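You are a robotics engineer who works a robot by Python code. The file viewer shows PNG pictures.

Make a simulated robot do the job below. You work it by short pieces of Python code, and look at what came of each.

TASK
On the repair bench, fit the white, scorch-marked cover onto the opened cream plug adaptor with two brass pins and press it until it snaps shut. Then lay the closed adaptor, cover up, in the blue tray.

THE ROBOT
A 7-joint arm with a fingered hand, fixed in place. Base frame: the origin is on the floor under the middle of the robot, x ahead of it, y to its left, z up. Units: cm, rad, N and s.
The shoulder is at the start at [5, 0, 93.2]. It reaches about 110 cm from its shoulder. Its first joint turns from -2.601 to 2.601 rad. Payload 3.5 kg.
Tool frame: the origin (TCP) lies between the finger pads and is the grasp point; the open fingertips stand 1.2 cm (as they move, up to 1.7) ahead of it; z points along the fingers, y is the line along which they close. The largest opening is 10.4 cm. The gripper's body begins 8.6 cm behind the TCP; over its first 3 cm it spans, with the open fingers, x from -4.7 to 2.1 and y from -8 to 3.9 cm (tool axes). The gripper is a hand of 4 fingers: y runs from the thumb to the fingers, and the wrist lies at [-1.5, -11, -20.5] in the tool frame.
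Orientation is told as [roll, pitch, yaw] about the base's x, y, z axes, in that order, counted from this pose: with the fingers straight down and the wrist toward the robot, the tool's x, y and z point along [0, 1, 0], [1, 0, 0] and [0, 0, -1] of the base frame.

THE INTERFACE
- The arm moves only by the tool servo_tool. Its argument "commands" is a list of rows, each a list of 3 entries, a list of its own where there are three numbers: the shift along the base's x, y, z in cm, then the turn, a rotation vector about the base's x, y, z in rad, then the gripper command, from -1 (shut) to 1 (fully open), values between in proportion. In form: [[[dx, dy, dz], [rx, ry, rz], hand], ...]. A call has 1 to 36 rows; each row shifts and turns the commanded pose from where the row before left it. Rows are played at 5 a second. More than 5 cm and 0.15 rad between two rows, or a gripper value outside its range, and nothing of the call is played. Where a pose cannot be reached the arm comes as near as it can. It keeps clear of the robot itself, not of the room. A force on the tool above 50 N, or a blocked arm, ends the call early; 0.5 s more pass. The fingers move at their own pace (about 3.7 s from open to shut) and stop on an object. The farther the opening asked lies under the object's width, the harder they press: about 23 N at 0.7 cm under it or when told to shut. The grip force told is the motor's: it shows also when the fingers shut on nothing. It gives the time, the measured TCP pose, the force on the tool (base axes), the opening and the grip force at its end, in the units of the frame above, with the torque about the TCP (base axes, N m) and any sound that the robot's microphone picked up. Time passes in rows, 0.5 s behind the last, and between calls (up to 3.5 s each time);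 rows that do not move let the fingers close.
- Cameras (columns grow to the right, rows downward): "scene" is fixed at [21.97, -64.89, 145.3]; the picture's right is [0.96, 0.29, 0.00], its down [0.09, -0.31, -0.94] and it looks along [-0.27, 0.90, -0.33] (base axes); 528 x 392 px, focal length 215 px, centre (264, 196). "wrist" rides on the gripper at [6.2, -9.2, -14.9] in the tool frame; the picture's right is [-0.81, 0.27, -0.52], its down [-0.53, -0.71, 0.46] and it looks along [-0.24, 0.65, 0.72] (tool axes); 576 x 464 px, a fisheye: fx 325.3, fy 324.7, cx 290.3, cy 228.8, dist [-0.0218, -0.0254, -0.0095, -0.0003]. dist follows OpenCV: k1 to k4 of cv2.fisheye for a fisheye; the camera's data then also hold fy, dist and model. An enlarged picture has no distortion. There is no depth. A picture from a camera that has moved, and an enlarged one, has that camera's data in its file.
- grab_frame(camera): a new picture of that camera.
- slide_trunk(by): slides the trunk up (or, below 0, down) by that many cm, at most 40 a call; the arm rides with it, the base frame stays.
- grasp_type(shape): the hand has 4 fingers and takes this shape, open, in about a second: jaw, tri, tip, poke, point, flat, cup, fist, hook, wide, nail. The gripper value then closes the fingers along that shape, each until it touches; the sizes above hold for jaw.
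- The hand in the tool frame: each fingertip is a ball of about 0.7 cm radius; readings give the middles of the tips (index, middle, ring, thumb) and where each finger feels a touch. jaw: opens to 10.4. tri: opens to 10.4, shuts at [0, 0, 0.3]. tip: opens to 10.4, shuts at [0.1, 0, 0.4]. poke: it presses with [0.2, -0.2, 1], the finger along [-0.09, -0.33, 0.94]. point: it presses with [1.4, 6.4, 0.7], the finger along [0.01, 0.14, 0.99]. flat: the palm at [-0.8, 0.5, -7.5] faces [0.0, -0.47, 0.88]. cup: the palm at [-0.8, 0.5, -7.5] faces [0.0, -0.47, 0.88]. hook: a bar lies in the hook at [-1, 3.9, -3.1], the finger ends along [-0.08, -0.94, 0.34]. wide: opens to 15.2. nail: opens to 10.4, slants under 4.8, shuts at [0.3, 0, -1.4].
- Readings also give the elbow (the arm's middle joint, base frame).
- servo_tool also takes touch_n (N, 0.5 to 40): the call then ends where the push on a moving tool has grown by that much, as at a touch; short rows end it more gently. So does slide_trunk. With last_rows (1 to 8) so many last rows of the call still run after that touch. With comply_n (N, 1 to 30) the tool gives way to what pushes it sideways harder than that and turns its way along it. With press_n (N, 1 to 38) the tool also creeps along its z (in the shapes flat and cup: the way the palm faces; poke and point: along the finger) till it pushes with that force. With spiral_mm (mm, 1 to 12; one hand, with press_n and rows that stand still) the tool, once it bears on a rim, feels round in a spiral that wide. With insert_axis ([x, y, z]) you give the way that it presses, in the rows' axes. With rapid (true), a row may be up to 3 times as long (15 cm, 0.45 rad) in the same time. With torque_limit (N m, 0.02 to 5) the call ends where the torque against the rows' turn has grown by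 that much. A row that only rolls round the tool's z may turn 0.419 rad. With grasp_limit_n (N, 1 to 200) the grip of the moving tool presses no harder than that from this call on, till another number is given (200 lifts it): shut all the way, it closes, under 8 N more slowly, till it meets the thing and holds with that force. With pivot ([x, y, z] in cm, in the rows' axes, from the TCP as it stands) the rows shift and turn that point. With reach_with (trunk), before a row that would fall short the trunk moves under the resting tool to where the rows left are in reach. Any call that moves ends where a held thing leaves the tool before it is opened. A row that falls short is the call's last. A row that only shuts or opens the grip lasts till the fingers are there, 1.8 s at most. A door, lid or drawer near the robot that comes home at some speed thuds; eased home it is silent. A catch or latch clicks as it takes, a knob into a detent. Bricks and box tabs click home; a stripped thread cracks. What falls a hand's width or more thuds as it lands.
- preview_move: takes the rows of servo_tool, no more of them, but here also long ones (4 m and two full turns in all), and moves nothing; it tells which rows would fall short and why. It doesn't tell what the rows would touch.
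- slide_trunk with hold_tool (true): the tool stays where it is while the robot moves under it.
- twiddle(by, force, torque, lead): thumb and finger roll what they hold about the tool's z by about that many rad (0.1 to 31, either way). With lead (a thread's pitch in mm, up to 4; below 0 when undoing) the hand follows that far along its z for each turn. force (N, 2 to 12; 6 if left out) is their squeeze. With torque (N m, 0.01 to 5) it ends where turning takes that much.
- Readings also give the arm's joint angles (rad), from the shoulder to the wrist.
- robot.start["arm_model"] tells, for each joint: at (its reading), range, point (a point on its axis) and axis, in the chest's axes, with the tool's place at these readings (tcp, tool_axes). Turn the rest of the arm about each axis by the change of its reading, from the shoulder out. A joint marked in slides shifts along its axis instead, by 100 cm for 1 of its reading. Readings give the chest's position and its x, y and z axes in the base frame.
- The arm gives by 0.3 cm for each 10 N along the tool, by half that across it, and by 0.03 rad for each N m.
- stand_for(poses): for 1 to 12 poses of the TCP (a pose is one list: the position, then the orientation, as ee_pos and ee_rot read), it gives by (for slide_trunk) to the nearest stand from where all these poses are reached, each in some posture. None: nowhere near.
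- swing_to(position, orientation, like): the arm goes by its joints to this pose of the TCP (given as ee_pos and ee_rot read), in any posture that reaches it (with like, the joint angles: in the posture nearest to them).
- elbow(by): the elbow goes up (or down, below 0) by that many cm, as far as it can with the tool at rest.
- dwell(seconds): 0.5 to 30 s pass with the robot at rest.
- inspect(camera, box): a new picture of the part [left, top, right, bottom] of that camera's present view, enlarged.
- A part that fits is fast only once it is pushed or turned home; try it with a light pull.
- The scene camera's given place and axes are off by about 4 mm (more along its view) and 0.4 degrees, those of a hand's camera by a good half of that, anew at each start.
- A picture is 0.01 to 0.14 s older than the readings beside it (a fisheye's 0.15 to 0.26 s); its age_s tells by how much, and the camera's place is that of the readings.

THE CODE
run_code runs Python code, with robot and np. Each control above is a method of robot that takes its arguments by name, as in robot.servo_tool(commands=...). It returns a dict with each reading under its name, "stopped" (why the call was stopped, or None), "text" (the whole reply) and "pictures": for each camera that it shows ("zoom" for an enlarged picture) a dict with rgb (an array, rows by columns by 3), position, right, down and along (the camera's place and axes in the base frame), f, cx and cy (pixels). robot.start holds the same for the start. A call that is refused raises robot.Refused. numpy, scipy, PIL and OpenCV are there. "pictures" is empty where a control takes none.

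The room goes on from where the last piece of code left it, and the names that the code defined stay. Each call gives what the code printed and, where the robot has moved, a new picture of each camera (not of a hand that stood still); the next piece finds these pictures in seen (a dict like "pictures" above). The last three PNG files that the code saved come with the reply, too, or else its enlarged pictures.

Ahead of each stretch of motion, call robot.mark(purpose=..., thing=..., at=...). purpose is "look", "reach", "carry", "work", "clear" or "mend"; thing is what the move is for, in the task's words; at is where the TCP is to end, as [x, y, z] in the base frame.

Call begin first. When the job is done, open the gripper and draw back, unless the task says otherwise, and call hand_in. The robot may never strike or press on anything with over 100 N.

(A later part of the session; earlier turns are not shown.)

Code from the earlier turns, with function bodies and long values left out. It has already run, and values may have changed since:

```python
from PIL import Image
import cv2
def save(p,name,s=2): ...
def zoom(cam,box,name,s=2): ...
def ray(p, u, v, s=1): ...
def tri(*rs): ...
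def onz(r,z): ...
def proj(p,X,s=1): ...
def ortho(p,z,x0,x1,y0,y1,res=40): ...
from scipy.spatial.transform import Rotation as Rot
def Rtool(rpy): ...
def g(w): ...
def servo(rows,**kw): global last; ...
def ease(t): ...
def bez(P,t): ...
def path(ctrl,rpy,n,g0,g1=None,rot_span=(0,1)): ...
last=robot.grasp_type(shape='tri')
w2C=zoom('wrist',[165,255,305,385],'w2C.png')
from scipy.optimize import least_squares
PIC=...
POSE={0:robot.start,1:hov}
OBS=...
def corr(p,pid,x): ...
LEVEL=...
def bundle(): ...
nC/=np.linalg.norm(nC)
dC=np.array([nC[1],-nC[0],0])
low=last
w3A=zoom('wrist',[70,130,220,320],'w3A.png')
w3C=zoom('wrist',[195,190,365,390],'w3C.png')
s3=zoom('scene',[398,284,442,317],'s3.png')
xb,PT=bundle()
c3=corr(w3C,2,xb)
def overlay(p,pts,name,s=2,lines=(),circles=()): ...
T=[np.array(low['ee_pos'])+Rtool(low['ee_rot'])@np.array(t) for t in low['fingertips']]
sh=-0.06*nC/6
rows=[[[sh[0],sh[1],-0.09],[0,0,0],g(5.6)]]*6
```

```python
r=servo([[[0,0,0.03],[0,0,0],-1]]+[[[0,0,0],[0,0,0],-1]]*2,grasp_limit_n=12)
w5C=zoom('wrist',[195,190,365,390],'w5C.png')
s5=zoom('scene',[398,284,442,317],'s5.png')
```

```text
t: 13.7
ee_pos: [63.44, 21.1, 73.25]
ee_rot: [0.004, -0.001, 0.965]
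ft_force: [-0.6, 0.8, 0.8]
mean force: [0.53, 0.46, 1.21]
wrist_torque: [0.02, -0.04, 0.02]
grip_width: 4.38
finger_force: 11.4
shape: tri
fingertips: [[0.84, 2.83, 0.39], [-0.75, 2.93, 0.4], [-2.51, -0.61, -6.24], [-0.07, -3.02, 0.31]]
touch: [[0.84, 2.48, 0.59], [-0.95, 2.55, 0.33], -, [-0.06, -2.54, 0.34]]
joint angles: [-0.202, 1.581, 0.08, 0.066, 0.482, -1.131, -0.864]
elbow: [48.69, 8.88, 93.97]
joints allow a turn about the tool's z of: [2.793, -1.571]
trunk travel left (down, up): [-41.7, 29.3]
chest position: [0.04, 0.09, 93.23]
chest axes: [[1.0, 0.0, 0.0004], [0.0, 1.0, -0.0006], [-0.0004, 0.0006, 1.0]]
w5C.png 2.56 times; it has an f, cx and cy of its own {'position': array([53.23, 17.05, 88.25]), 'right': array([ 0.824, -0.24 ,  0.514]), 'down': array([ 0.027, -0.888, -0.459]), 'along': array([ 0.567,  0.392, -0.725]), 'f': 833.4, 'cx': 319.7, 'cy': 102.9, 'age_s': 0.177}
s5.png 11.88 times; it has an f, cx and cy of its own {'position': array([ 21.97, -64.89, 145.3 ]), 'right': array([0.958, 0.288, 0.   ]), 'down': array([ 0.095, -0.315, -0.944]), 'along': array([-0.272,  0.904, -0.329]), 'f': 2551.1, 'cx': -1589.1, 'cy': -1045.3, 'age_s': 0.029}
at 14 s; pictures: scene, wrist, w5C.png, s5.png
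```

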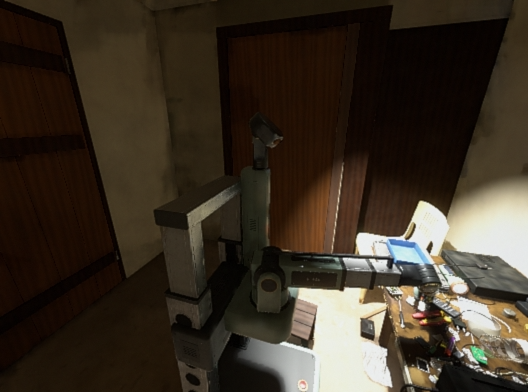

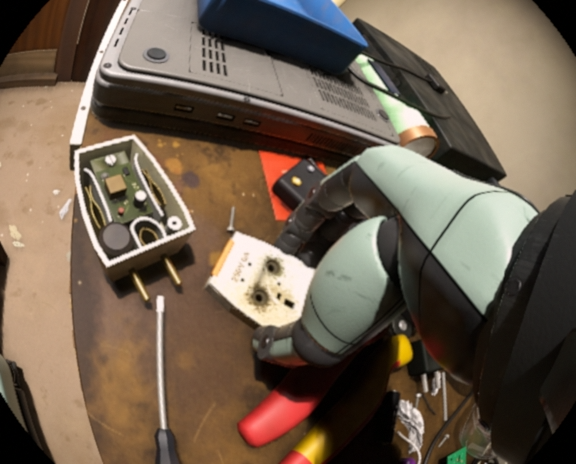

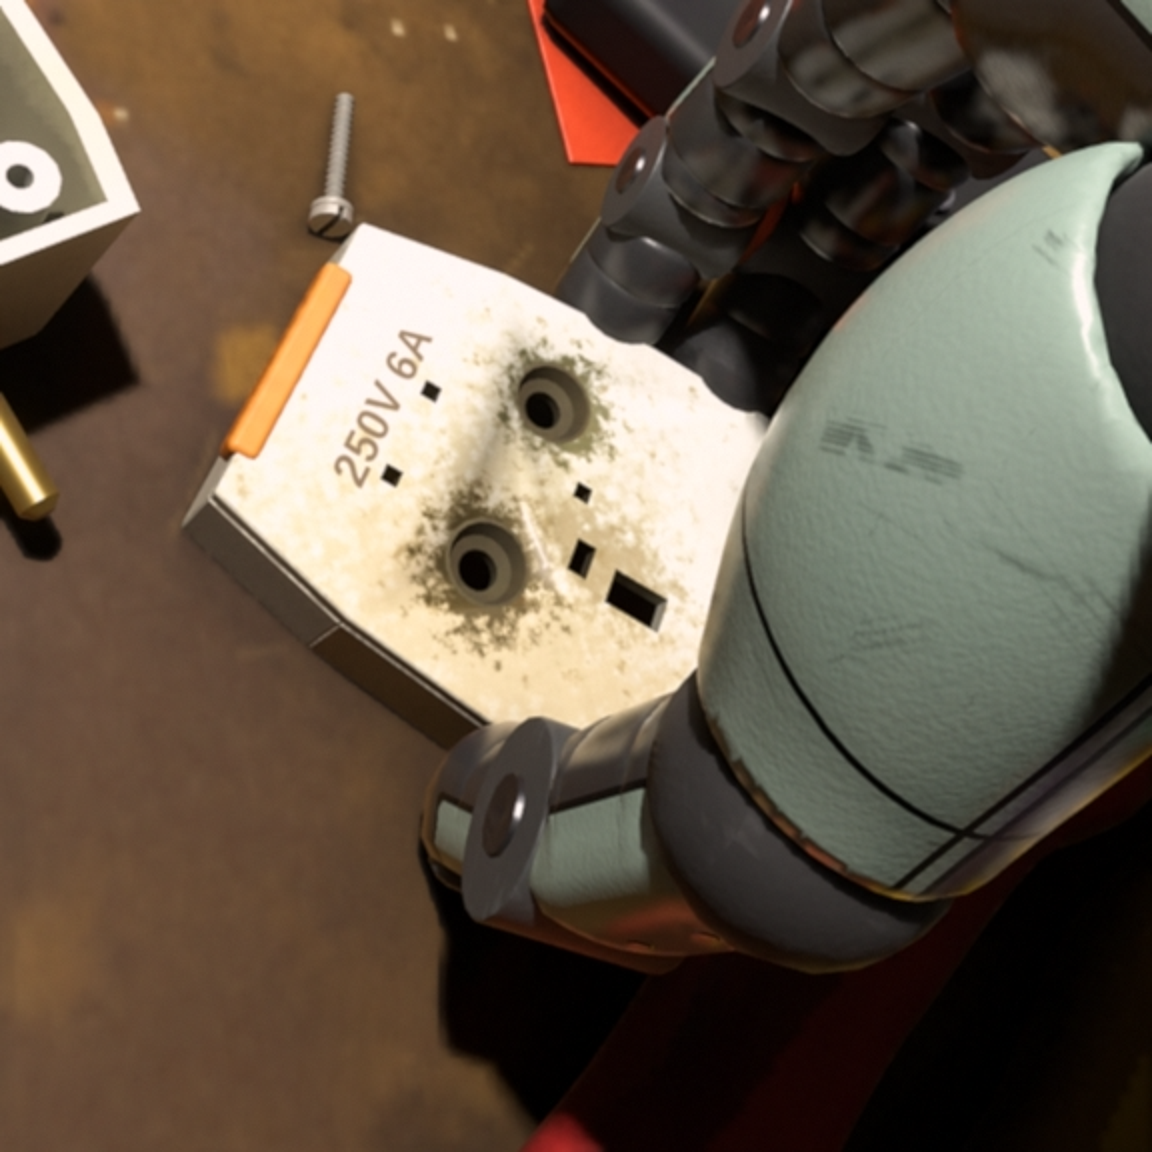

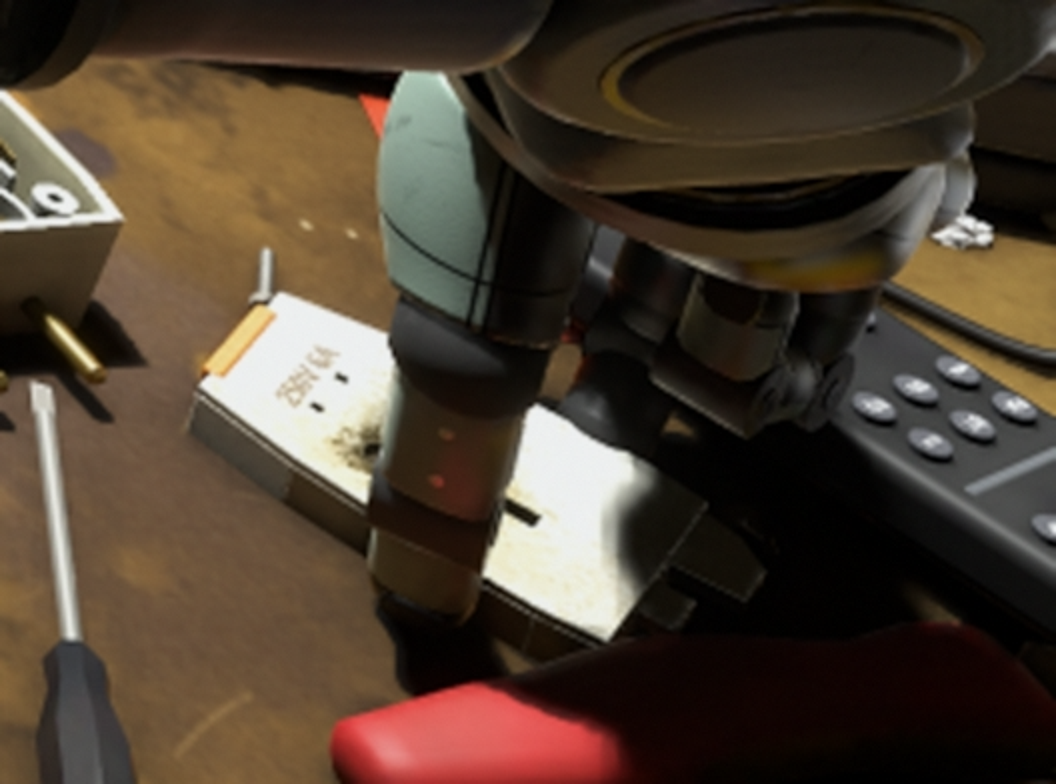

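```python
grip=last
zA=np.mean([PT[k][2] for k in LEVEL[0]]);zC=np.mean([PT[k][2] for k in LEVEL[1]]);ZB=np.mean([PT[k][2] for k in LEVEL[2]])
def frame(o,d):
    d=np.array([d[0],d[1],0.]);d/=np.linalg.norm(d); return np.array(o),np.stack([d,[-d[1],d[0],0],[0,0,1]],1)
oA,RA=frame((PT['A0']+PT['A1'])/2,PT['A2']+PT['A3']-PT['A0']-PT['A1'])
MA={k:RA.T@(PT[k]-oA) for k in ['A0','A1','A2','A3','A3b']}
# cover frame by matching C0,C1,C2 to A0,A1,A2
P=np.array([MA[k][:2] for k in ['A0','A1','A2']]);Q=np.array([PT[k][:2] for k in ['C0','C1','C2']])
H=(P-P.mean(0)).T@(Q-Q.mean(0)); th=np.arctan2(H[0,1]-H[1,0],H[0,0]+H[1,1])
RC=Rot.from_euler('z',th).as_matrix(); oC=np.append(Q.mean(0)-RC[:2,:2]@P.mean(0),zC)
MC={k:RC.T@(PT[k]-oC) for k in ['C0','C1','C2','h1','h2','h3','C0b']}
cC=corr(w2C,1,xb)
for k,(u,v) in {'v0':(313,640),'v1':(525,217),'sl0':(623,596),'sl1':(639,559),'sl2':(698,589),'sl3':(683,627),'t0':(977,540),'t1':(950,628)}.items(): MC[k]=RC.T@(onz(ray(cC,u,v,2),zC)-oC)
MC['C3']=MC['C2']*[1,-1,1]
print(MA);print(MC); print(np.degrees(th),np.degrees(np.arctan2(RA[1,0],RA[0,0])))
def pnp(obs,M,o0,R0_):
    def res(x):
        R=Rot.from_rotvec(x[3:]).as_matrix()@R0_
        return np.concatenate([proj(p,o0+x[:3]+R@M[k],2)[0]-[u,v] for p,k,u,v in obs])
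    s=least_squares(res,np.zeros(6)); print('res',s.fun.round(1))
    return o0+s.x[:3],Rot.from_rotvec(s.x[3:]).as_matrix()@R0_
c5=corr(w5C,None,xb)
o5,R5=pnp([(c5,'C0',213,494),(c5,'C1',361,223),(c5,'h1',431,391),(c5,'h2',392,476),(c5,'h3',582,493),(c5,'C0b',182,526),(c5,'v0',343,621),(c5,'sl0',606,600),(c5,'sl1',617,569),(c5,'sl2',668,600),(c5,'sl3',658,632)],MC,oC,RC)
print(o5,np.degrees(Rot.from_matrix(R5).as_euler('xyz')))
tcp_in_cover=R5.T@(np.array(grip['ee_pos'])-o5); print(tcp_in_cover)
tgt=oA+RA@tcp_in_cover+[0,0,1.03]
ya=grip['ee_rot'][2]+Rot.from_matrix(RA@R5.T).as_euler('xyz')[2]
print(tgt,ya)
assert abs(tgt[0]-55)<0.5 and abs(tgt[1]-25.4)<0.5 and abs(ya-0.41)<0.06
robot.mark(purpose='carry',thing='white, scorch-marked cover',at=[float(tgt[0]),float(tgt[1]),75.76])
p=np.array(last['ee_pos'])
rows=path([p+[0,0,6],p+[-1,0.5,6],[tgt[0],tgt[1],80],[tgt[0],tgt[1],77.1]],[0,0,ya],16,-1,rot_span=(0.2,0.95))
r=servo(rows)
```

```text
{'A0': array([-0.005, -1.809, -0.003]), 'A1': array([0.005, 1.809, 0.003]), 'A2': array([ 6.524,  2.41 , -0.005]), 'A3': array([ 6.531, -2.41 , -0.003]), 'A3b': array([ 6.501, -2.059, -2.51 ])}
{'C0': array([ 0.004, -1.802, -0.002]), 'C1': array([ 0.003,  1.807, -0.001]), 'C2': array([6.517, 2.405, 0.002]), 'h1': array([1.504, 0.418, 0.005]), 'h2': array([ 1.509, -0.678,  0.002]), 'h3': array([ 3.513,  0.328, -0.005]), 'C0b': array([ 0.021, -1.781, -1.026]), 'v0': array([ 1.692, -2.274,  0.   ]), 'v1': array([1.705, 2.278, 0.   ]), 'sl0': array([ 4.187, -0.668,  0.   ]), 'sl1': array([ 4.194, -0.279,  0.   ]), 'sl2': array([ 4.867, -0.271,  0.   ]), 'sl3': array([ 4.865, -0.668,  0.   ]), 't0': array([7.56 , 1.573, 0.   ]), 't1': array([7.565, 0.584, 0.   ]), 'C3': array([ 6.517, -2.405,  0.002])}
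-34.787144173032196 -66.39868415397198
res [-0.3 -0.4  0.3 -0.5 -0.8  0.4 -0.9 -0.1  0.4 -0.8  0.7  0.3  0.7 -0.2
 -0.2  1.1  0.2  1.1  0.1 -0.5 -0.3 -0.5]
[60.115 23.365 73.244] [  0.508  -0.352 -35.494]
[ 4.022  0.086 -0.02 ]
[55.032 25.559 75.614] 0.42557092765237636
t: 17.9
ee_pos: [54.97, 25.64, 77.1]
ee_rot: [-0.004, 0.0, 0.426]
ft_force: [0.7, 0.3, -0.3]
wrist_torque: [0.0, -0.01, -0.02]
grip_width: 4.4
finger_force: 11.7
shape: tri
fingertips: [[0.84, 2.83, 0.39], [-0.75, 2.93, 0.4], [-2.54, -0.45, -6.54], [-0.07, -3.02, 0.31]]
touch: [[0.79, 2.44, 0.37], [-0.91, 2.51, 0.38], -, [-0.01, -2.63, 0.33]]
joint angles: [-0.452, 1.669, 0.033, 0.019, -0.021, -1.021, 0.031]
elbow: [36.59, 15.38, 96.7]
joints allow a turn about the tool's z of: [1.92, -2.094]
trunk travel left (down, up): [-41.7, 29.3]
chest position: [0.03, 0.1, 93.23]
chest axes: [[1.0, 0.0, 0.0005], [0.0, 1.0, -0.0007], [-0.0005, 0.0007, 1.0]]
at 18 s; pictures: scene, wrist
```

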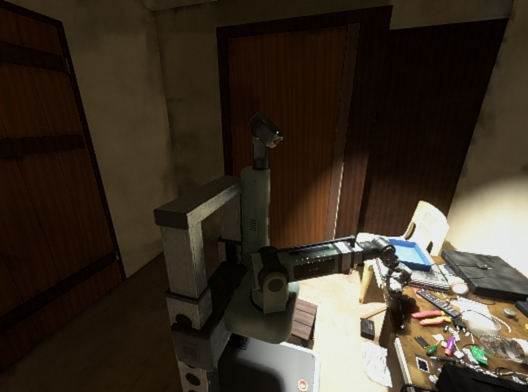

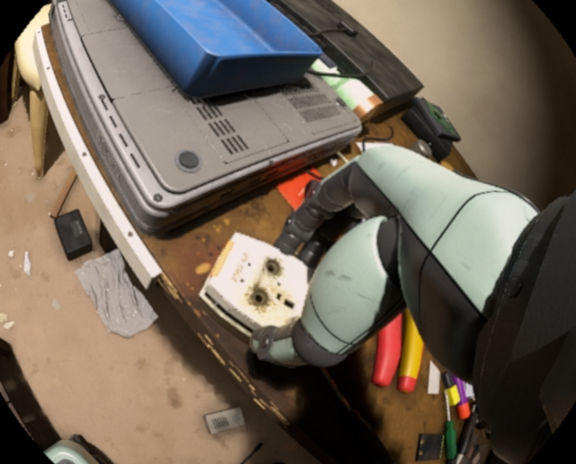

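```python
ab=last
w6C=zoom('wrist',[180,205,320,365],'w6C.png')
s6=zoom('scene',[376,274,416,304],'s6.png')
w6W=zoom('wrist',[130,90,330,300],'w6W.png')
```

```text
w6C.png 3.24 times; it has an f, cx and cy of its own {'position': array([44.  , 27.53, 91.92]), 'right': array([ 0.584, -0.622,  0.522]), 'down': array([-0.426, -0.782, -0.455]), 'along': array([ 0.691,  0.043, -0.721]), 'f': 1052.5, 'cx': 436.4, 'cy': 80.7, 'age_s': 0.187}
s6.png 13.06 times; it has an f, cx and cy of its own {'position': array([ 21.97, -64.89, 145.3 ]), 'right': array([0.958, 0.288, 0.   ]), 'down': array([ 0.095, -0.315, -0.944]), 'along': array([-0.272,  0.904, -0.329]), 'f': 2806.2, 'cx': -1460.8, 'cy': -1019.2, 'age_s': 0.038}
w6W.png 2.34 times; it has an f, cx and cy of its own {'position': array([44.  , 27.53, 91.92]), 'right': array([ 0.584, -0.622,  0.522]), 'down': array([-0.426, -0.782, -0.455]), 'along': array([ 0.691,  0.043, -0.721]), 'f': 760.6, 'cx': 461.8, 'cy': 388.5, 'age_s': 0.187}
at 18 s; pictures: w6C.png, s6.png, w6W.png
```

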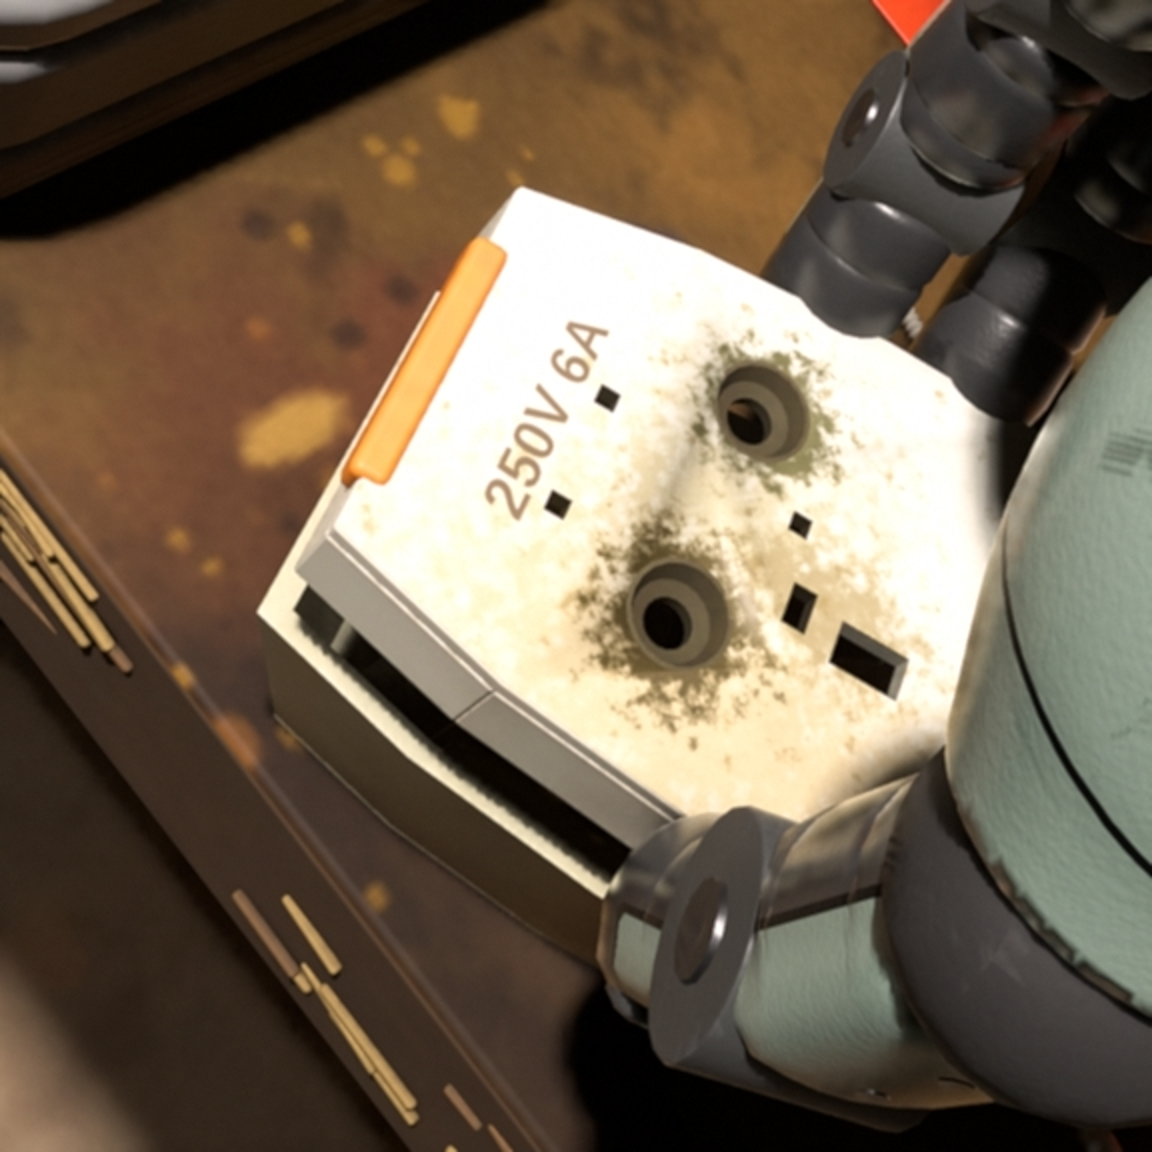

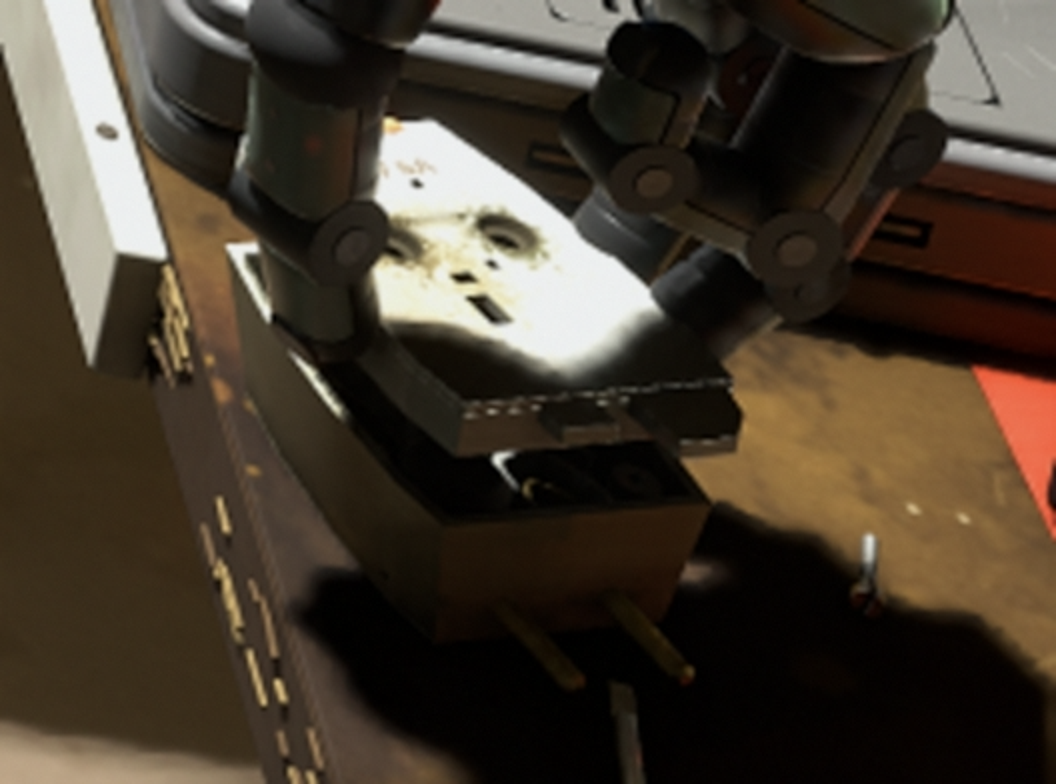

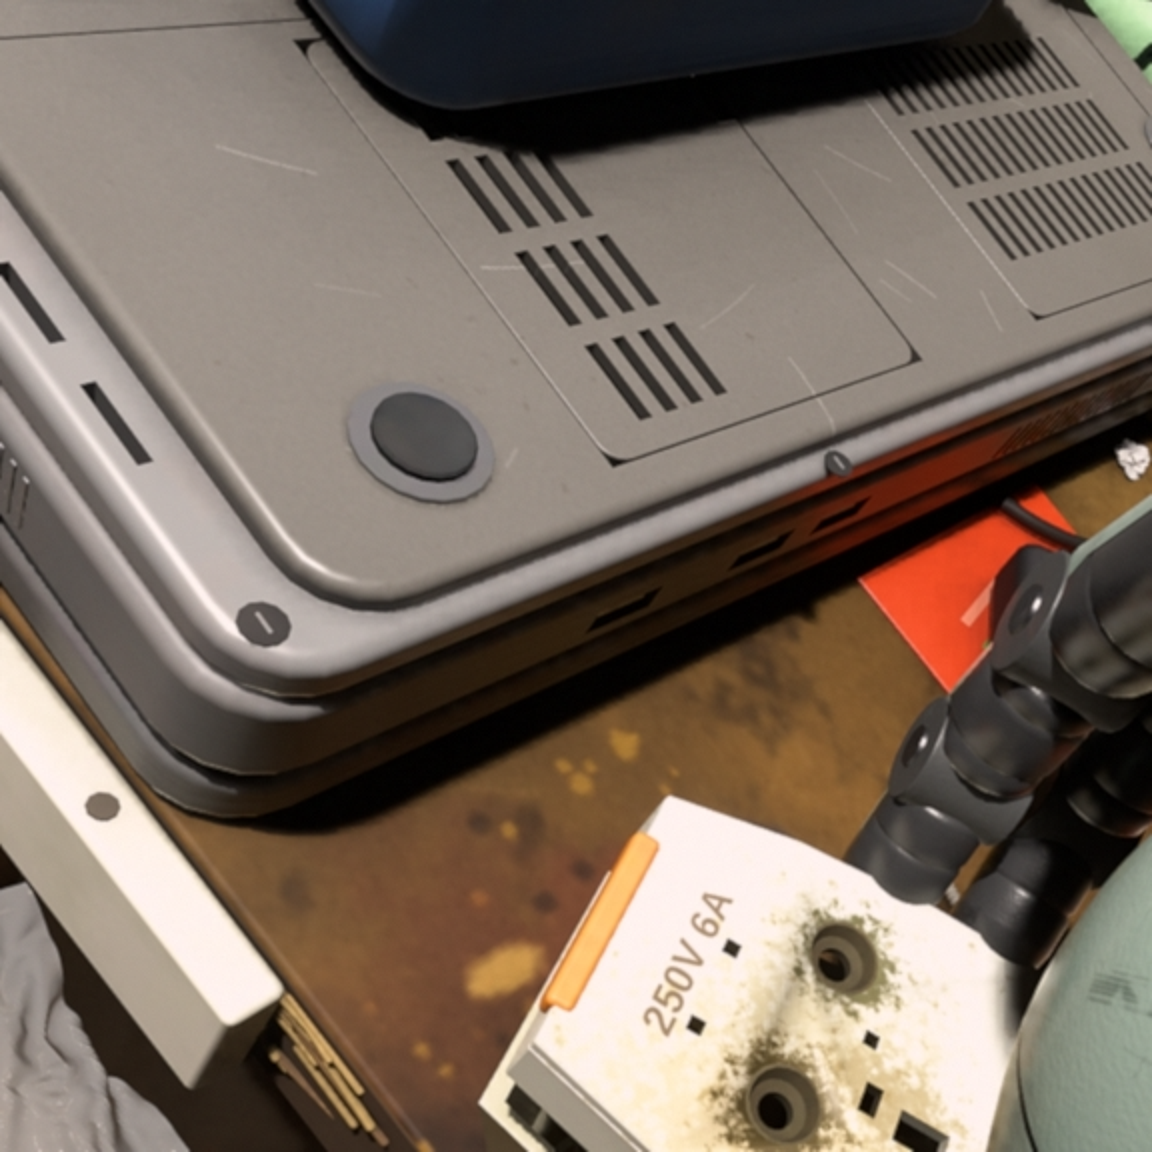

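```python
POSE[3]=ab; PIC['w6C']=(w6C,3); PIC['w6W']=(w6W,3); PIC['s6']=(s6,'s')
for n,o in {'A0':[('w6C',257,612),('s6',226,245)],'A1':[('w6C',436,291)],'yellow':[('w6C',458,116)],'yel2':[('w6C',375,897)],'lap1':[('w6W',921,359)]}.items(): OBS[n]+=o
OBS['Av']=[('w2A',296,391),('w3A',227,373),('w6C',410,760)]
OBS['lscrew']=[('wA',33,400),('w6W',264,624),('sT',125,651)]
OBS['rail']=[('sA',118,88),('w6W',102,806),('wE',417,571)]
xb,PT=bundle()
zA=np.mean([PT[k][2] for k in LEVEL[0]]);ZB=np.mean([PT[k][2] for k in LEVEL[2]])
oA,RA=frame((PT['A0']+PT['A1'])/2,PT['A2']+PT['A3']-PT['A0']-PT['A1'])
print(oA,zA,ZB,np.linalg.norm(PT['A0']-PT['A2']),np.linalg.norm(MA['A0']-MA['A2']))
sc=np.linalg.norm(PT['A0']-PT['A2'])/np.linalg.norm(MA['A0']-MA['A2'])
MC={k:v*sc for k,v in MC.items()}; MA={k:RA.T@(PT[k]-oA) for k in ['A0','A1','A2','A3','A3b','Av']}
c6=corr(w6C,3,xb); cs6=corr(s6,'s',xb)
MC['C3b']=MC['C3']+[-0.02,0.02,-1.026]; MC['v0b']=MC['v0']+[0,0.02,-1.026]
o6,R6=pnp([(c6,'C0',329,529),(c6,'C1',521,186),(c6,'h1',607,398),(c6,'h2',558,505),(c6,'h3',800,526),(c6,'C0b',295,570),(c6,'v0',496,688),(c6,'v0b',454,720),(c6,'sl0',829,662),(c6,'sl1',845,622),(c6,'sl2',909,659),(c6,'sl3',896,700),(cs6,'C1',429,118),(cs6,'C2',731,378),(cs6,'C3',464,403),(cs6,'h1',417,183),(cs6,'h3',491,264),(cs6,'C3b',457,456)],MC,oA+[0,0,2.5],RA)
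print('rel rot deg',np.degrees(Rot.from_matrix(RA.T@R6).as_euler('xyz')))
for s in (0,3.3,6.5): print(s,RA.T@(o6+R6@[s,0,-1.026]-oA)-[s,0,0])
```

```text
cost 25.06661393499226 236
[[-0.042  0.019  0.018  0.001 -0.004 -0.003]
 [ 0.042 -0.018  0.132 -0.001  0.    -0.   ]
 [ 0.01   0.011  0.     0.     0.     0.001]
 [ 0.062 -0.036  0.011 -0.    -0.001 -0.001]
 [-0.05   0.173 -0.002  0.     0.001  0.   ]
 [-0.013 -0.036 -0.008 -0.    -0.    -0.   ]]
sd [0.134 0.128 0.184 0.002 0.002 0.002] [0.107 0.11  0.214]
[53.366 29.237 74.65 ] 74.64680835768303 72.13376338993031 7.7641744441970655 7.773051128445594
res [ 2.4 -0.4 -1.3 -0.1 -0.   0.3 -0.8  0.2  0.1 -1.4  0.3 -0.2  1.1  0.1
 -2.5  0.9  0.8 -0.2 -0.6  0.6  0.1  0.5 -0.1 -0.   1.6  0.8  2.3 -2.3
  0.4  1.9 -1.3  0.4  0.2 -0.2 -2.5 -1.1]
rel rot deg [ 0.954 -1.605  0.258]
0 [-0.071 -0.102  1.253]
3.3 [-0.072 -0.088  1.345]
6.5 [-0.073 -0.073  1.435]
at 18 s; pictures: none, as the robot has not moved
```

```python
OUT=np.array([(0,-1.805),(1.7,-2.275),(3.67,-2.53),(5.48,-2.565),(6.52,-2.405),(6.52,2.405),(5.48,2.565),(3.67,2.53),(1.7,2.275),(0,1.805)])
def outl(o,R,z=0): return [o+R@[s,n,z] for s,n in OUT]
def gam(p,gm=0.5):
    q=dict(p); q['rgb']=(255*(p['rgb']/255.)**gm).astype(np.uint8); return q
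s6b=robot.inspect(camera='scene',box=[382,277,410,298])['pictures']['zoom']
q=gam(corr(s6b,'s',xb))
save(q,'raw.png',3)
overlay(q,[],'ov2.png',s=3,lines=[(outl(o6,R6),(255,0,0)),(outl(o6,R6,-1.026),(0,255,255)),(outl(oA,RA),(0,255,0))])
overlay(c6,[],'ov.png',lines=[(outl(o6,R6),(255,0,0)),(outl(o6,R6,-1.026),(0,255,255)),(outl(oA,RA),(0,255,0))])
```

```text
at 18 s; pictures: raw.png, ov2.png, ov.png
```

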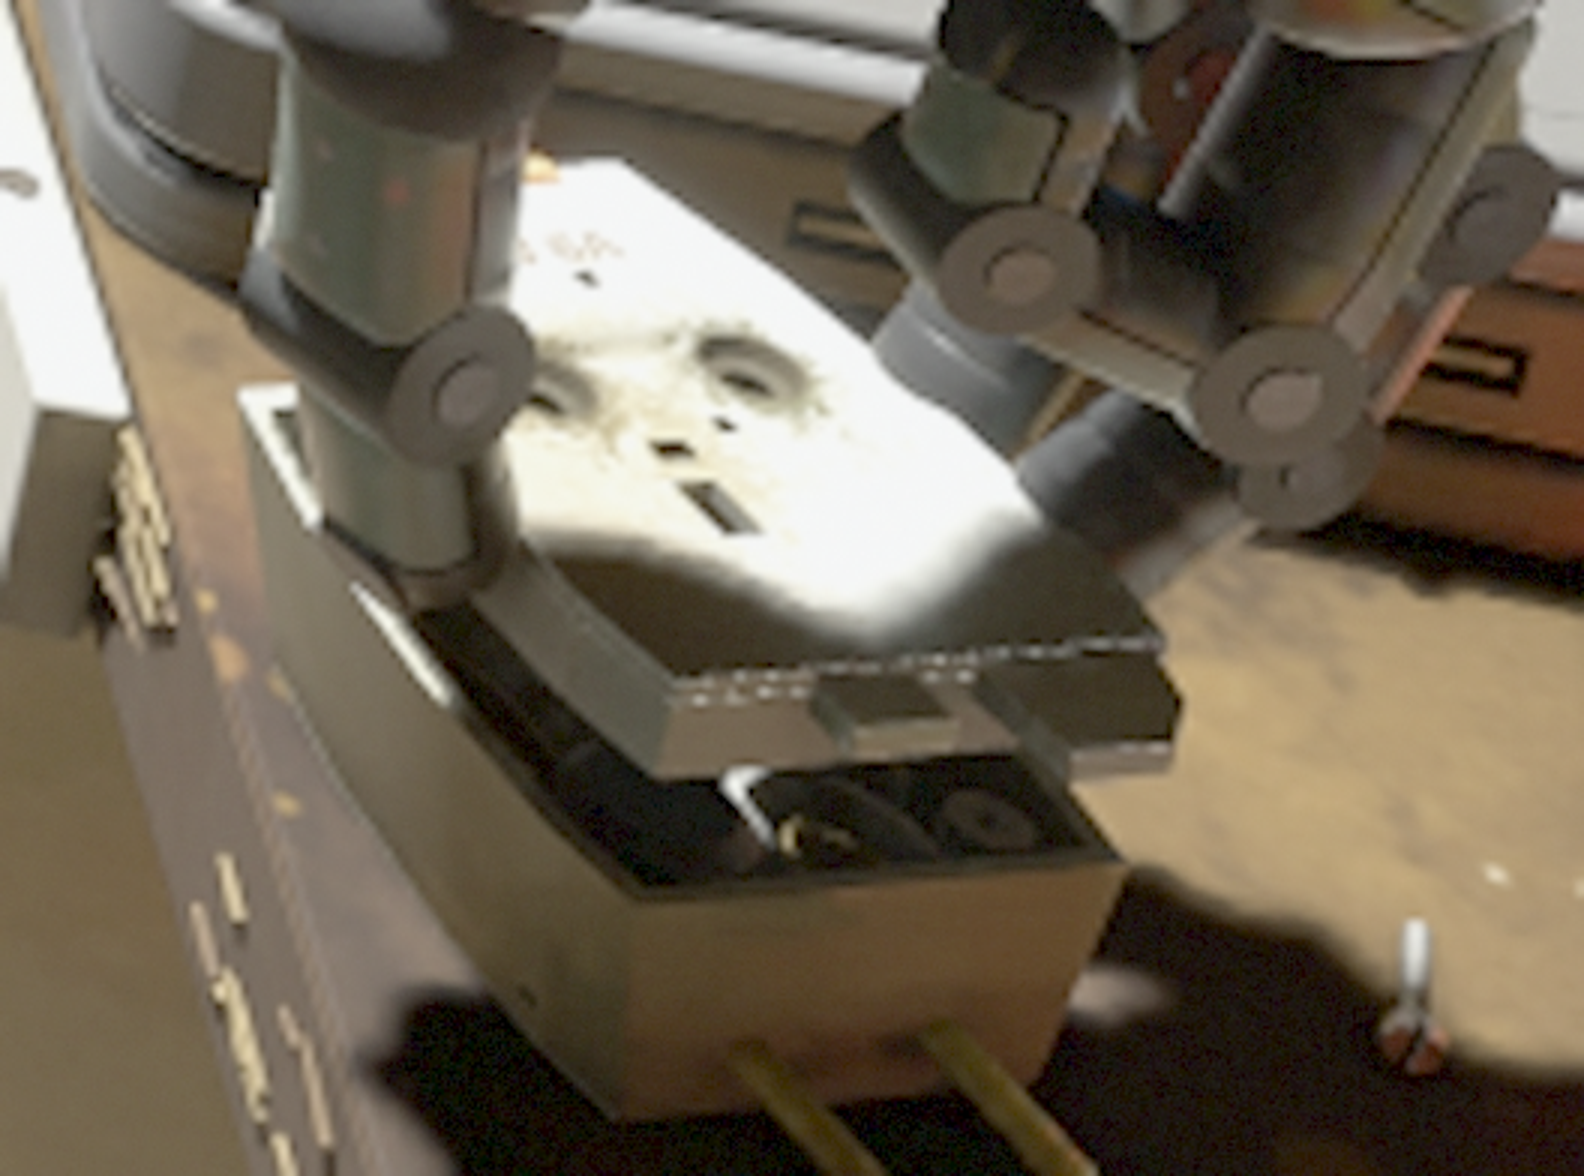

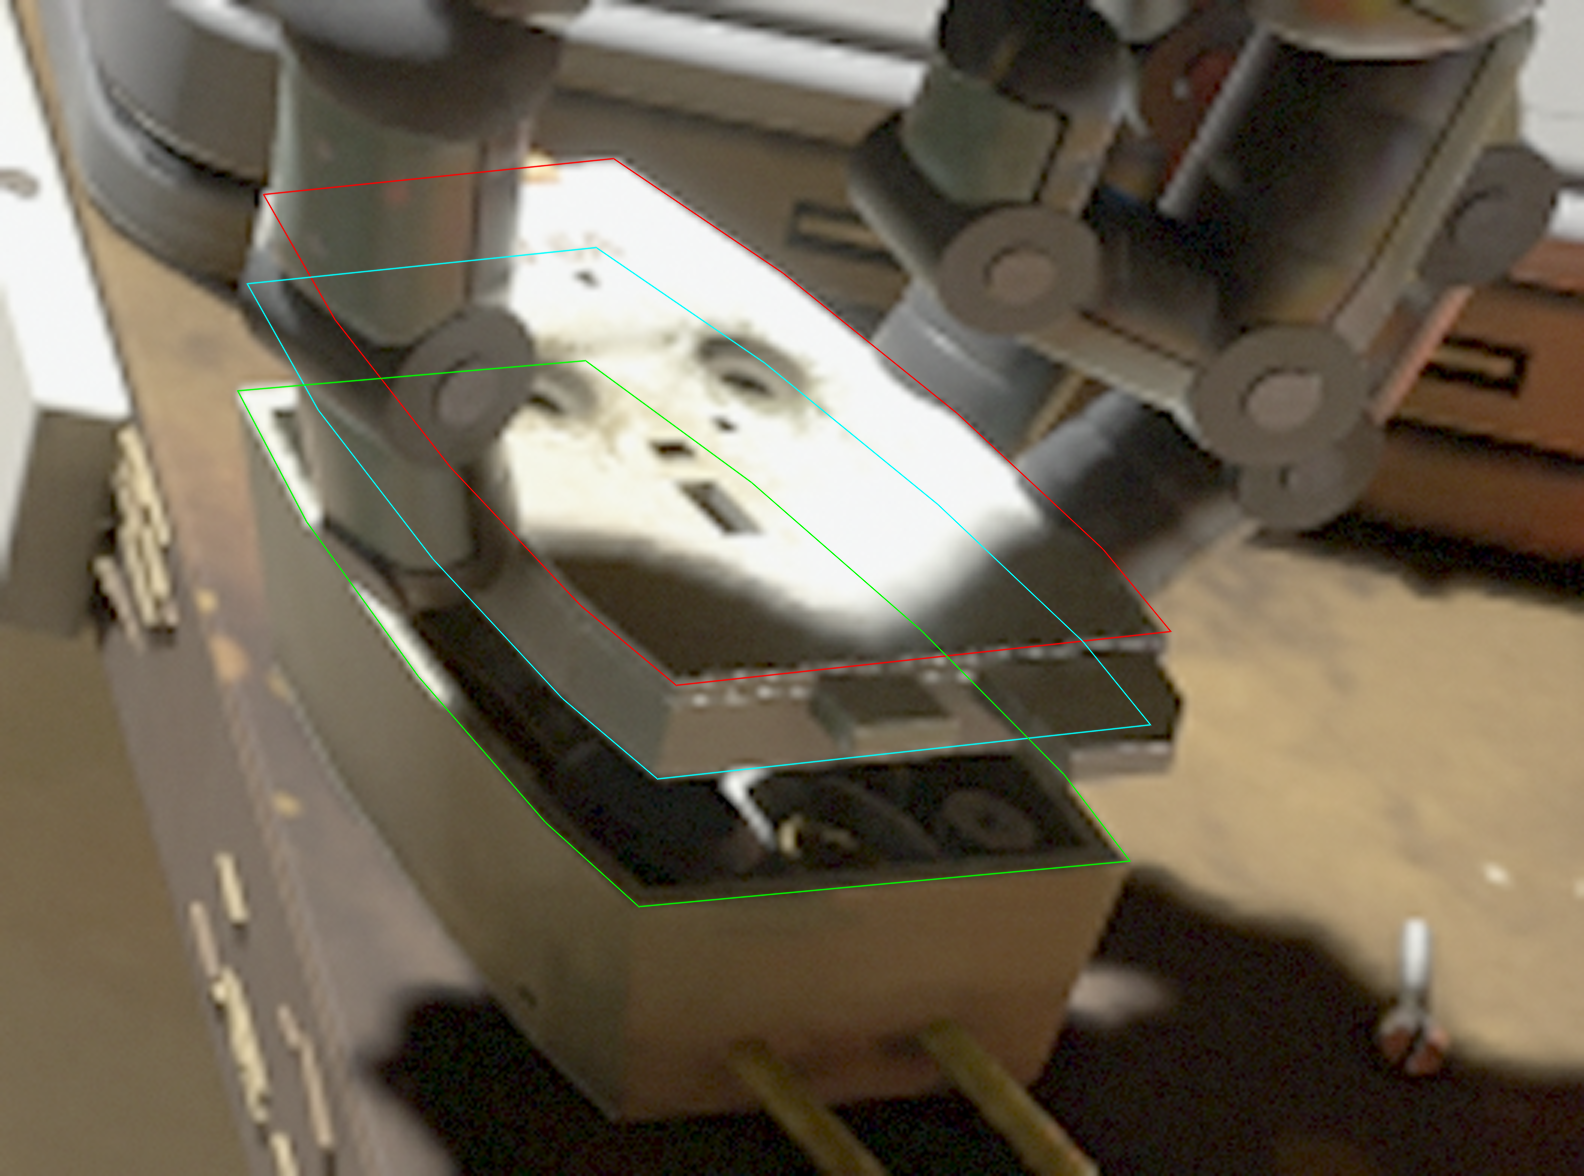

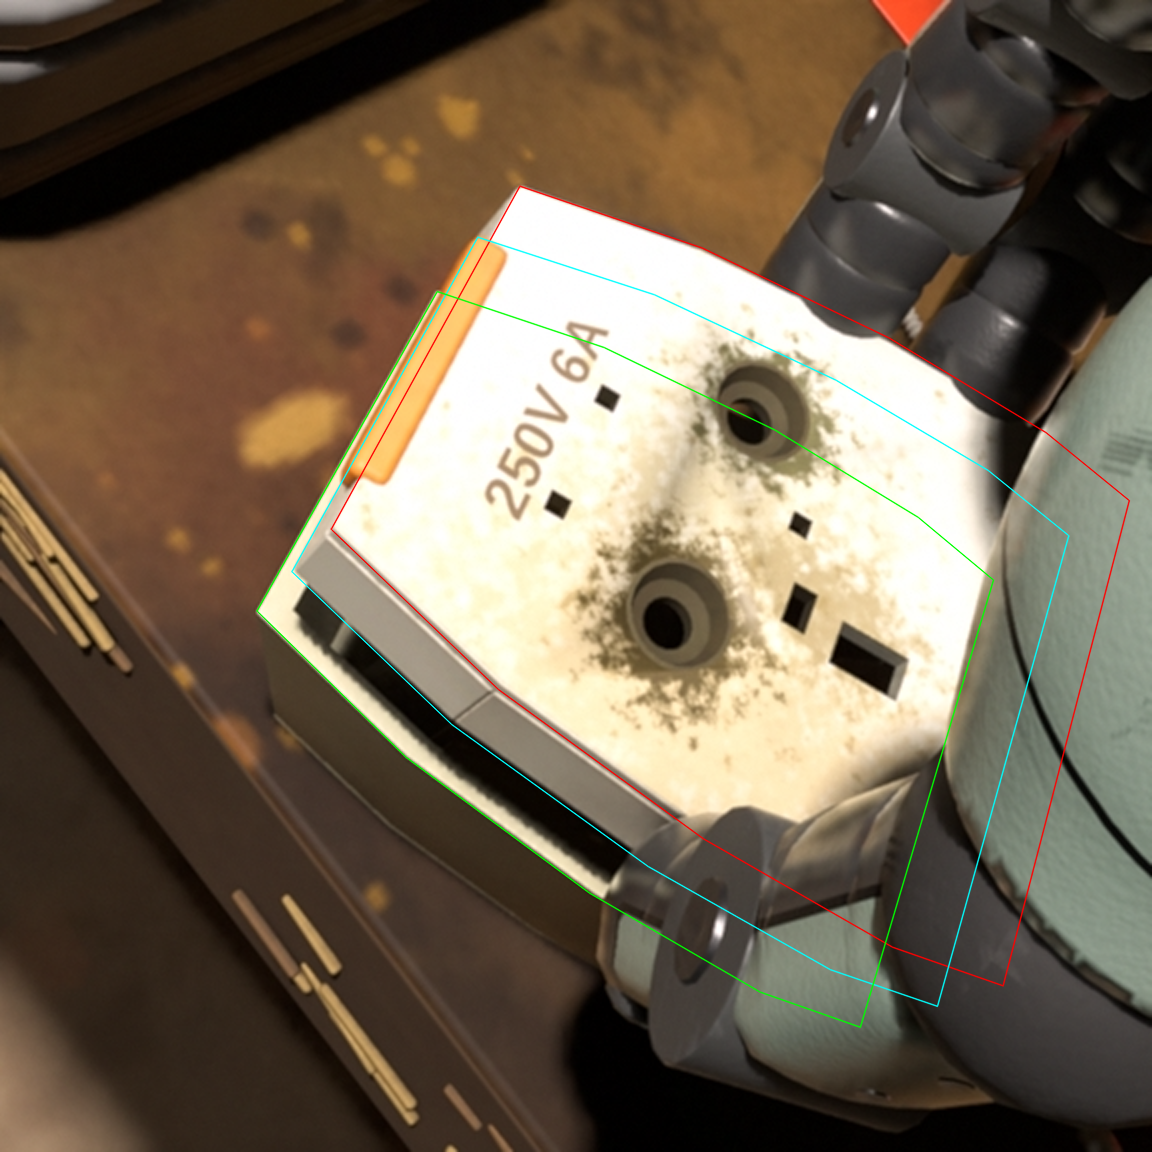

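```python
sh=RA@[0.095,0.09,-1.05]; rv=RA@np.radians([-0.7,1.4,-0.25])
w=np.diff([ease(i/5) for i in range(6)]); wl=[.4,.4,.2,0,0]
rows=[[[sh[0]*b,sh[1]*b,sh[2]*a],list(rv*b),-1] for a,b in zip(w,wl)]
r=servo(rows,touch_n=4)
n7=last
w7C=zoom('wrist',[180,205,320,365],'w7C.png')
s7=robot.inspect(camera='scene',box=[382,277,410,298])['pictures']['zoom']; save(gam(s7),'s7.png',2)
```

```text
t: 19.3
ee_pos: [55.13, 25.36, 75.96]
ee_rot: [0.018, 0.01, 0.425]
ft_force: [-0.5, -0.4, -0.7]
wrist_torque: [0.02, -0.01, 0.0]
grip_width: 4.4
finger_force: 11.8
shape: tri
fingertips: [[0.84, 2.83, 0.39], [-0.75, 2.93, 0.4], [-2.54, -0.45, -6.54], [-0.07, -3.02, 0.31]]
touch: [[0.71, 2.45, 0.43], [-0.84, 2.47, 0.39], -, [-0.01, -2.66, 0.27]]
joint angles: [-0.438, 1.646, 0.033, 0.021, 0.01, -1.011, 0.017]
elbow: [36.98, 14.92, 95.82]
joints allow a turn about the tool's z of: [1.92, -2.094]
trunk travel left (down, up): [-41.7, 29.3]
chest position: [0.03, 0.1, 93.23]
chest axes: [[1.0, 0.0, 0.0005], [0.0, 1.0, -0.0007], [-0.0005, 0.0007, 1.0]]
w7C.png 3.24 times; it has an f, cx and cy of its own {'position': array([44.47, 27.15, 91.19]), 'right': array([ 0.594, -0.632,  0.498]), 'down': array([-0.438, -0.773, -0.459]), 'along': array([ 0.675,  0.054, -0.736]), 'f': 1052.5, 'cx': 436.4, 'cy': 80.7, 'age_s': 0.176}
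at 19 s; pictures: scene, wrist, w7C.png, s7.png
```

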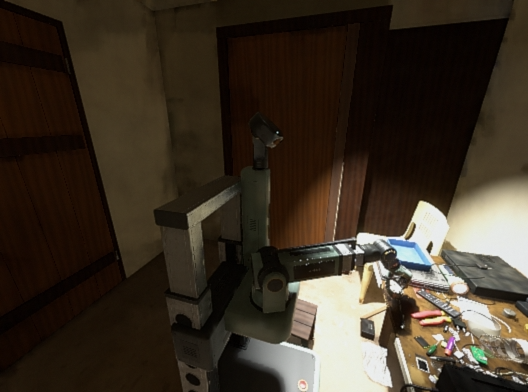

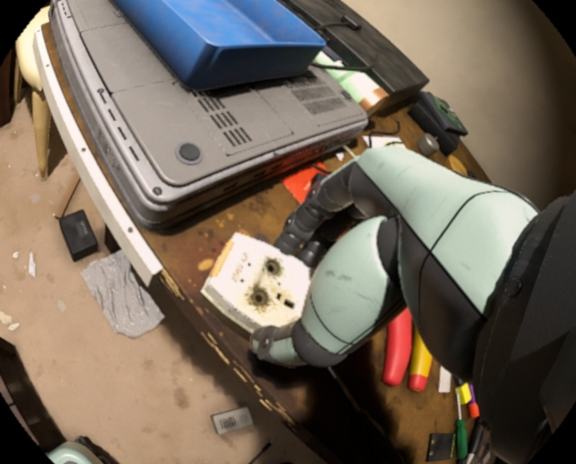

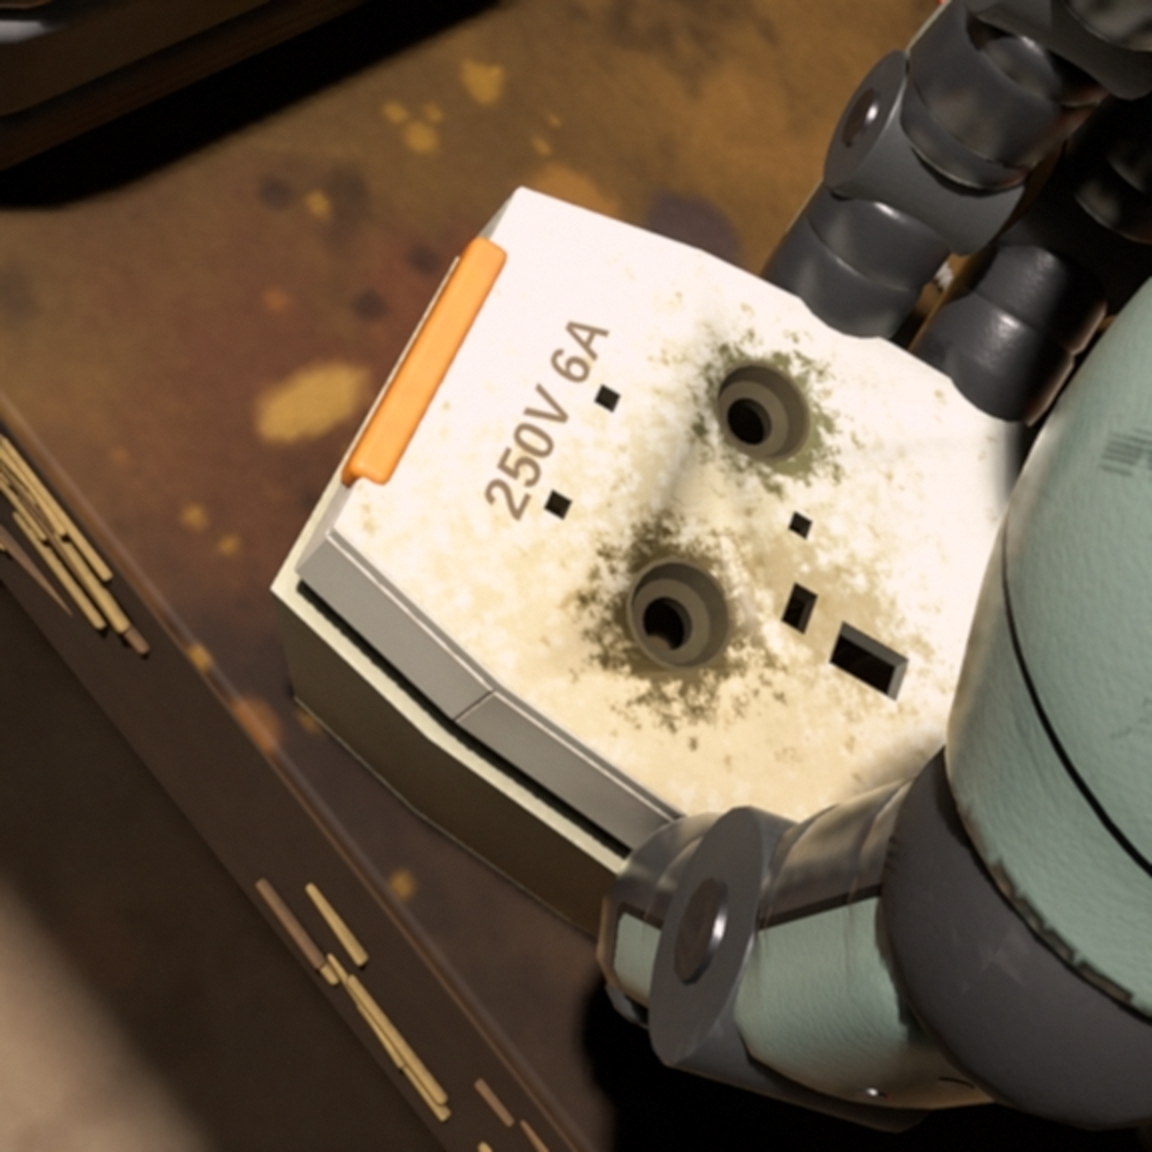

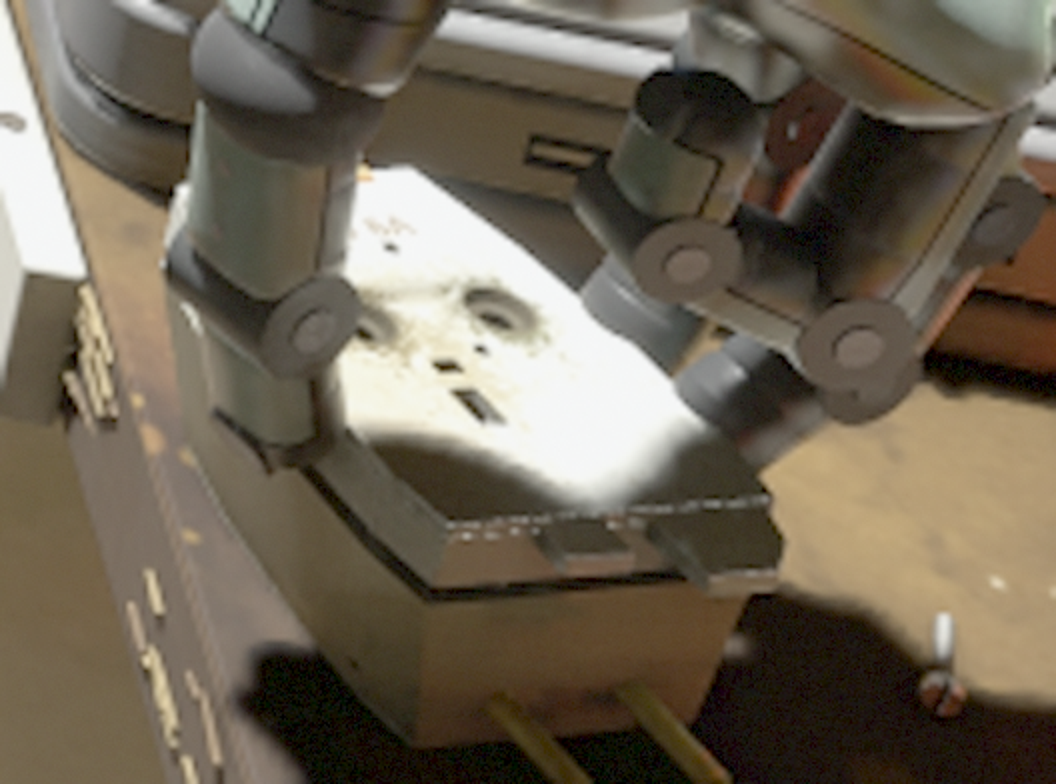

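```python
POSE[4]=n7; PIC['w7C']=(w7C,4)
for n,o in {'A0':[('w7C',271,588)],'A1':[('w7C',456,256)],'yellow':[('w7C',482,82)],'yel2':[('w7C',401,885)],'Av':[('w7C',429,740)]}.items(): OBS[n]+=o
OBS['y3']=[('w6C',299,234),('w7C',317,203),('w2A',711,107),('wA',166,381)]
OBS['y4']=[('w6C',178,540),('w7C',194,517)]
OBS['A0b']=[('w6C',275,714),('w7C',295,696)]
LEVEL[2]+=['y3','y4']
xb,PT=bundle()
oA,RA=frame((PT['A0']+PT['A1'])/2,PT['A2']+PT['A3']-PT['A0']-PT['A1'])
print(oA,np.linalg.norm(PT['A0']-PT['A2']),np.linalg.norm(MA['A0']-MA['A2']),RA.T@(PT['A0b']-oA))
c7=corr(w7C,4,xb); cs7=corr(s7,'s',xb)
def held(c): return [(c,'C0',329,529),(c,'C1',521,186),(c,'h1',607,398),(c,'h2',558,505),(c,'h3',800,526),(c,'C0b',295,570),(c,'v0',496,688),(c,'v0b',454,720),(c,'sl0',829,662),(c,'sl1',845,622),(c,'sl2',909,659),(c,'sl3',896,700)]
o7,R7=pnp(held(c7)+[(cs7,'C1',409,166),(cs7,'C2',772,494),(cs7,'C3',446,526),(cs7,'h1',391,246),(cs7,'h3',482,349),(cs7,'C3b',434,588)],MC,oA+[0,0,1.3],RA)
print('rel rot deg',np.degrees(Rot.from_matrix(RA.T@R7).as_euler('xyz')))
for s in (0,3.3,6.5): print(s,RA.T@(o7+R7@[s,0,-1.026]-oA)-[s,0,0])
```

```text
cost 28.990657078633824 270
[[-0.045 -0.004  0.036  0.001 -0.004 -0.003]
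 [ 0.026 -0.026  0.133 -0.001  0.    -0.001]
 [ 0.004  0.008 -0.001  0.     0.     0.001]
 [ 0.053 -0.046  0.    -0.001 -0.001 -0.001]
 [-0.059  0.16  -0.013 -0.     0.001  0.   ]
 [-0.026 -0.054 -0.023 -0.     0.    -0.   ]
 [ 0.025  0.016  0.048  0.    -0.     0.   ]]
sd [0.131 0.127 0.185 0.002 0.002 0.002] [0.109 0.107 0.212]
[53.345 29.225 74.631] 7.761013221546496 7.764174444197065 [ 0.889 -1.645 -2.199]
res [ 2.8 -0.4 -0.9  1.4 -0.5  1.8 -1.2  1.2 -1.6  0.5 -0.  -0.4  0.5  0.5
 -3.8  1.1 -1.3  1.5 -2.7  2.4 -2.5  2.5 -2.7  1.8  4.8 -3.4  7.5 -0.7
  5.  -2.   3.7 -2.3  3.7 -2.3  2.2 -4.9]
rel rot deg [0.052 0.165 0.043]
0 [0.045 0.034 0.389]
3.3 [0.045 0.037 0.38 ]
6.5 [0.045 0.039 0.37 ]
at 19 s; pictures: none, as the robot has not moved
```

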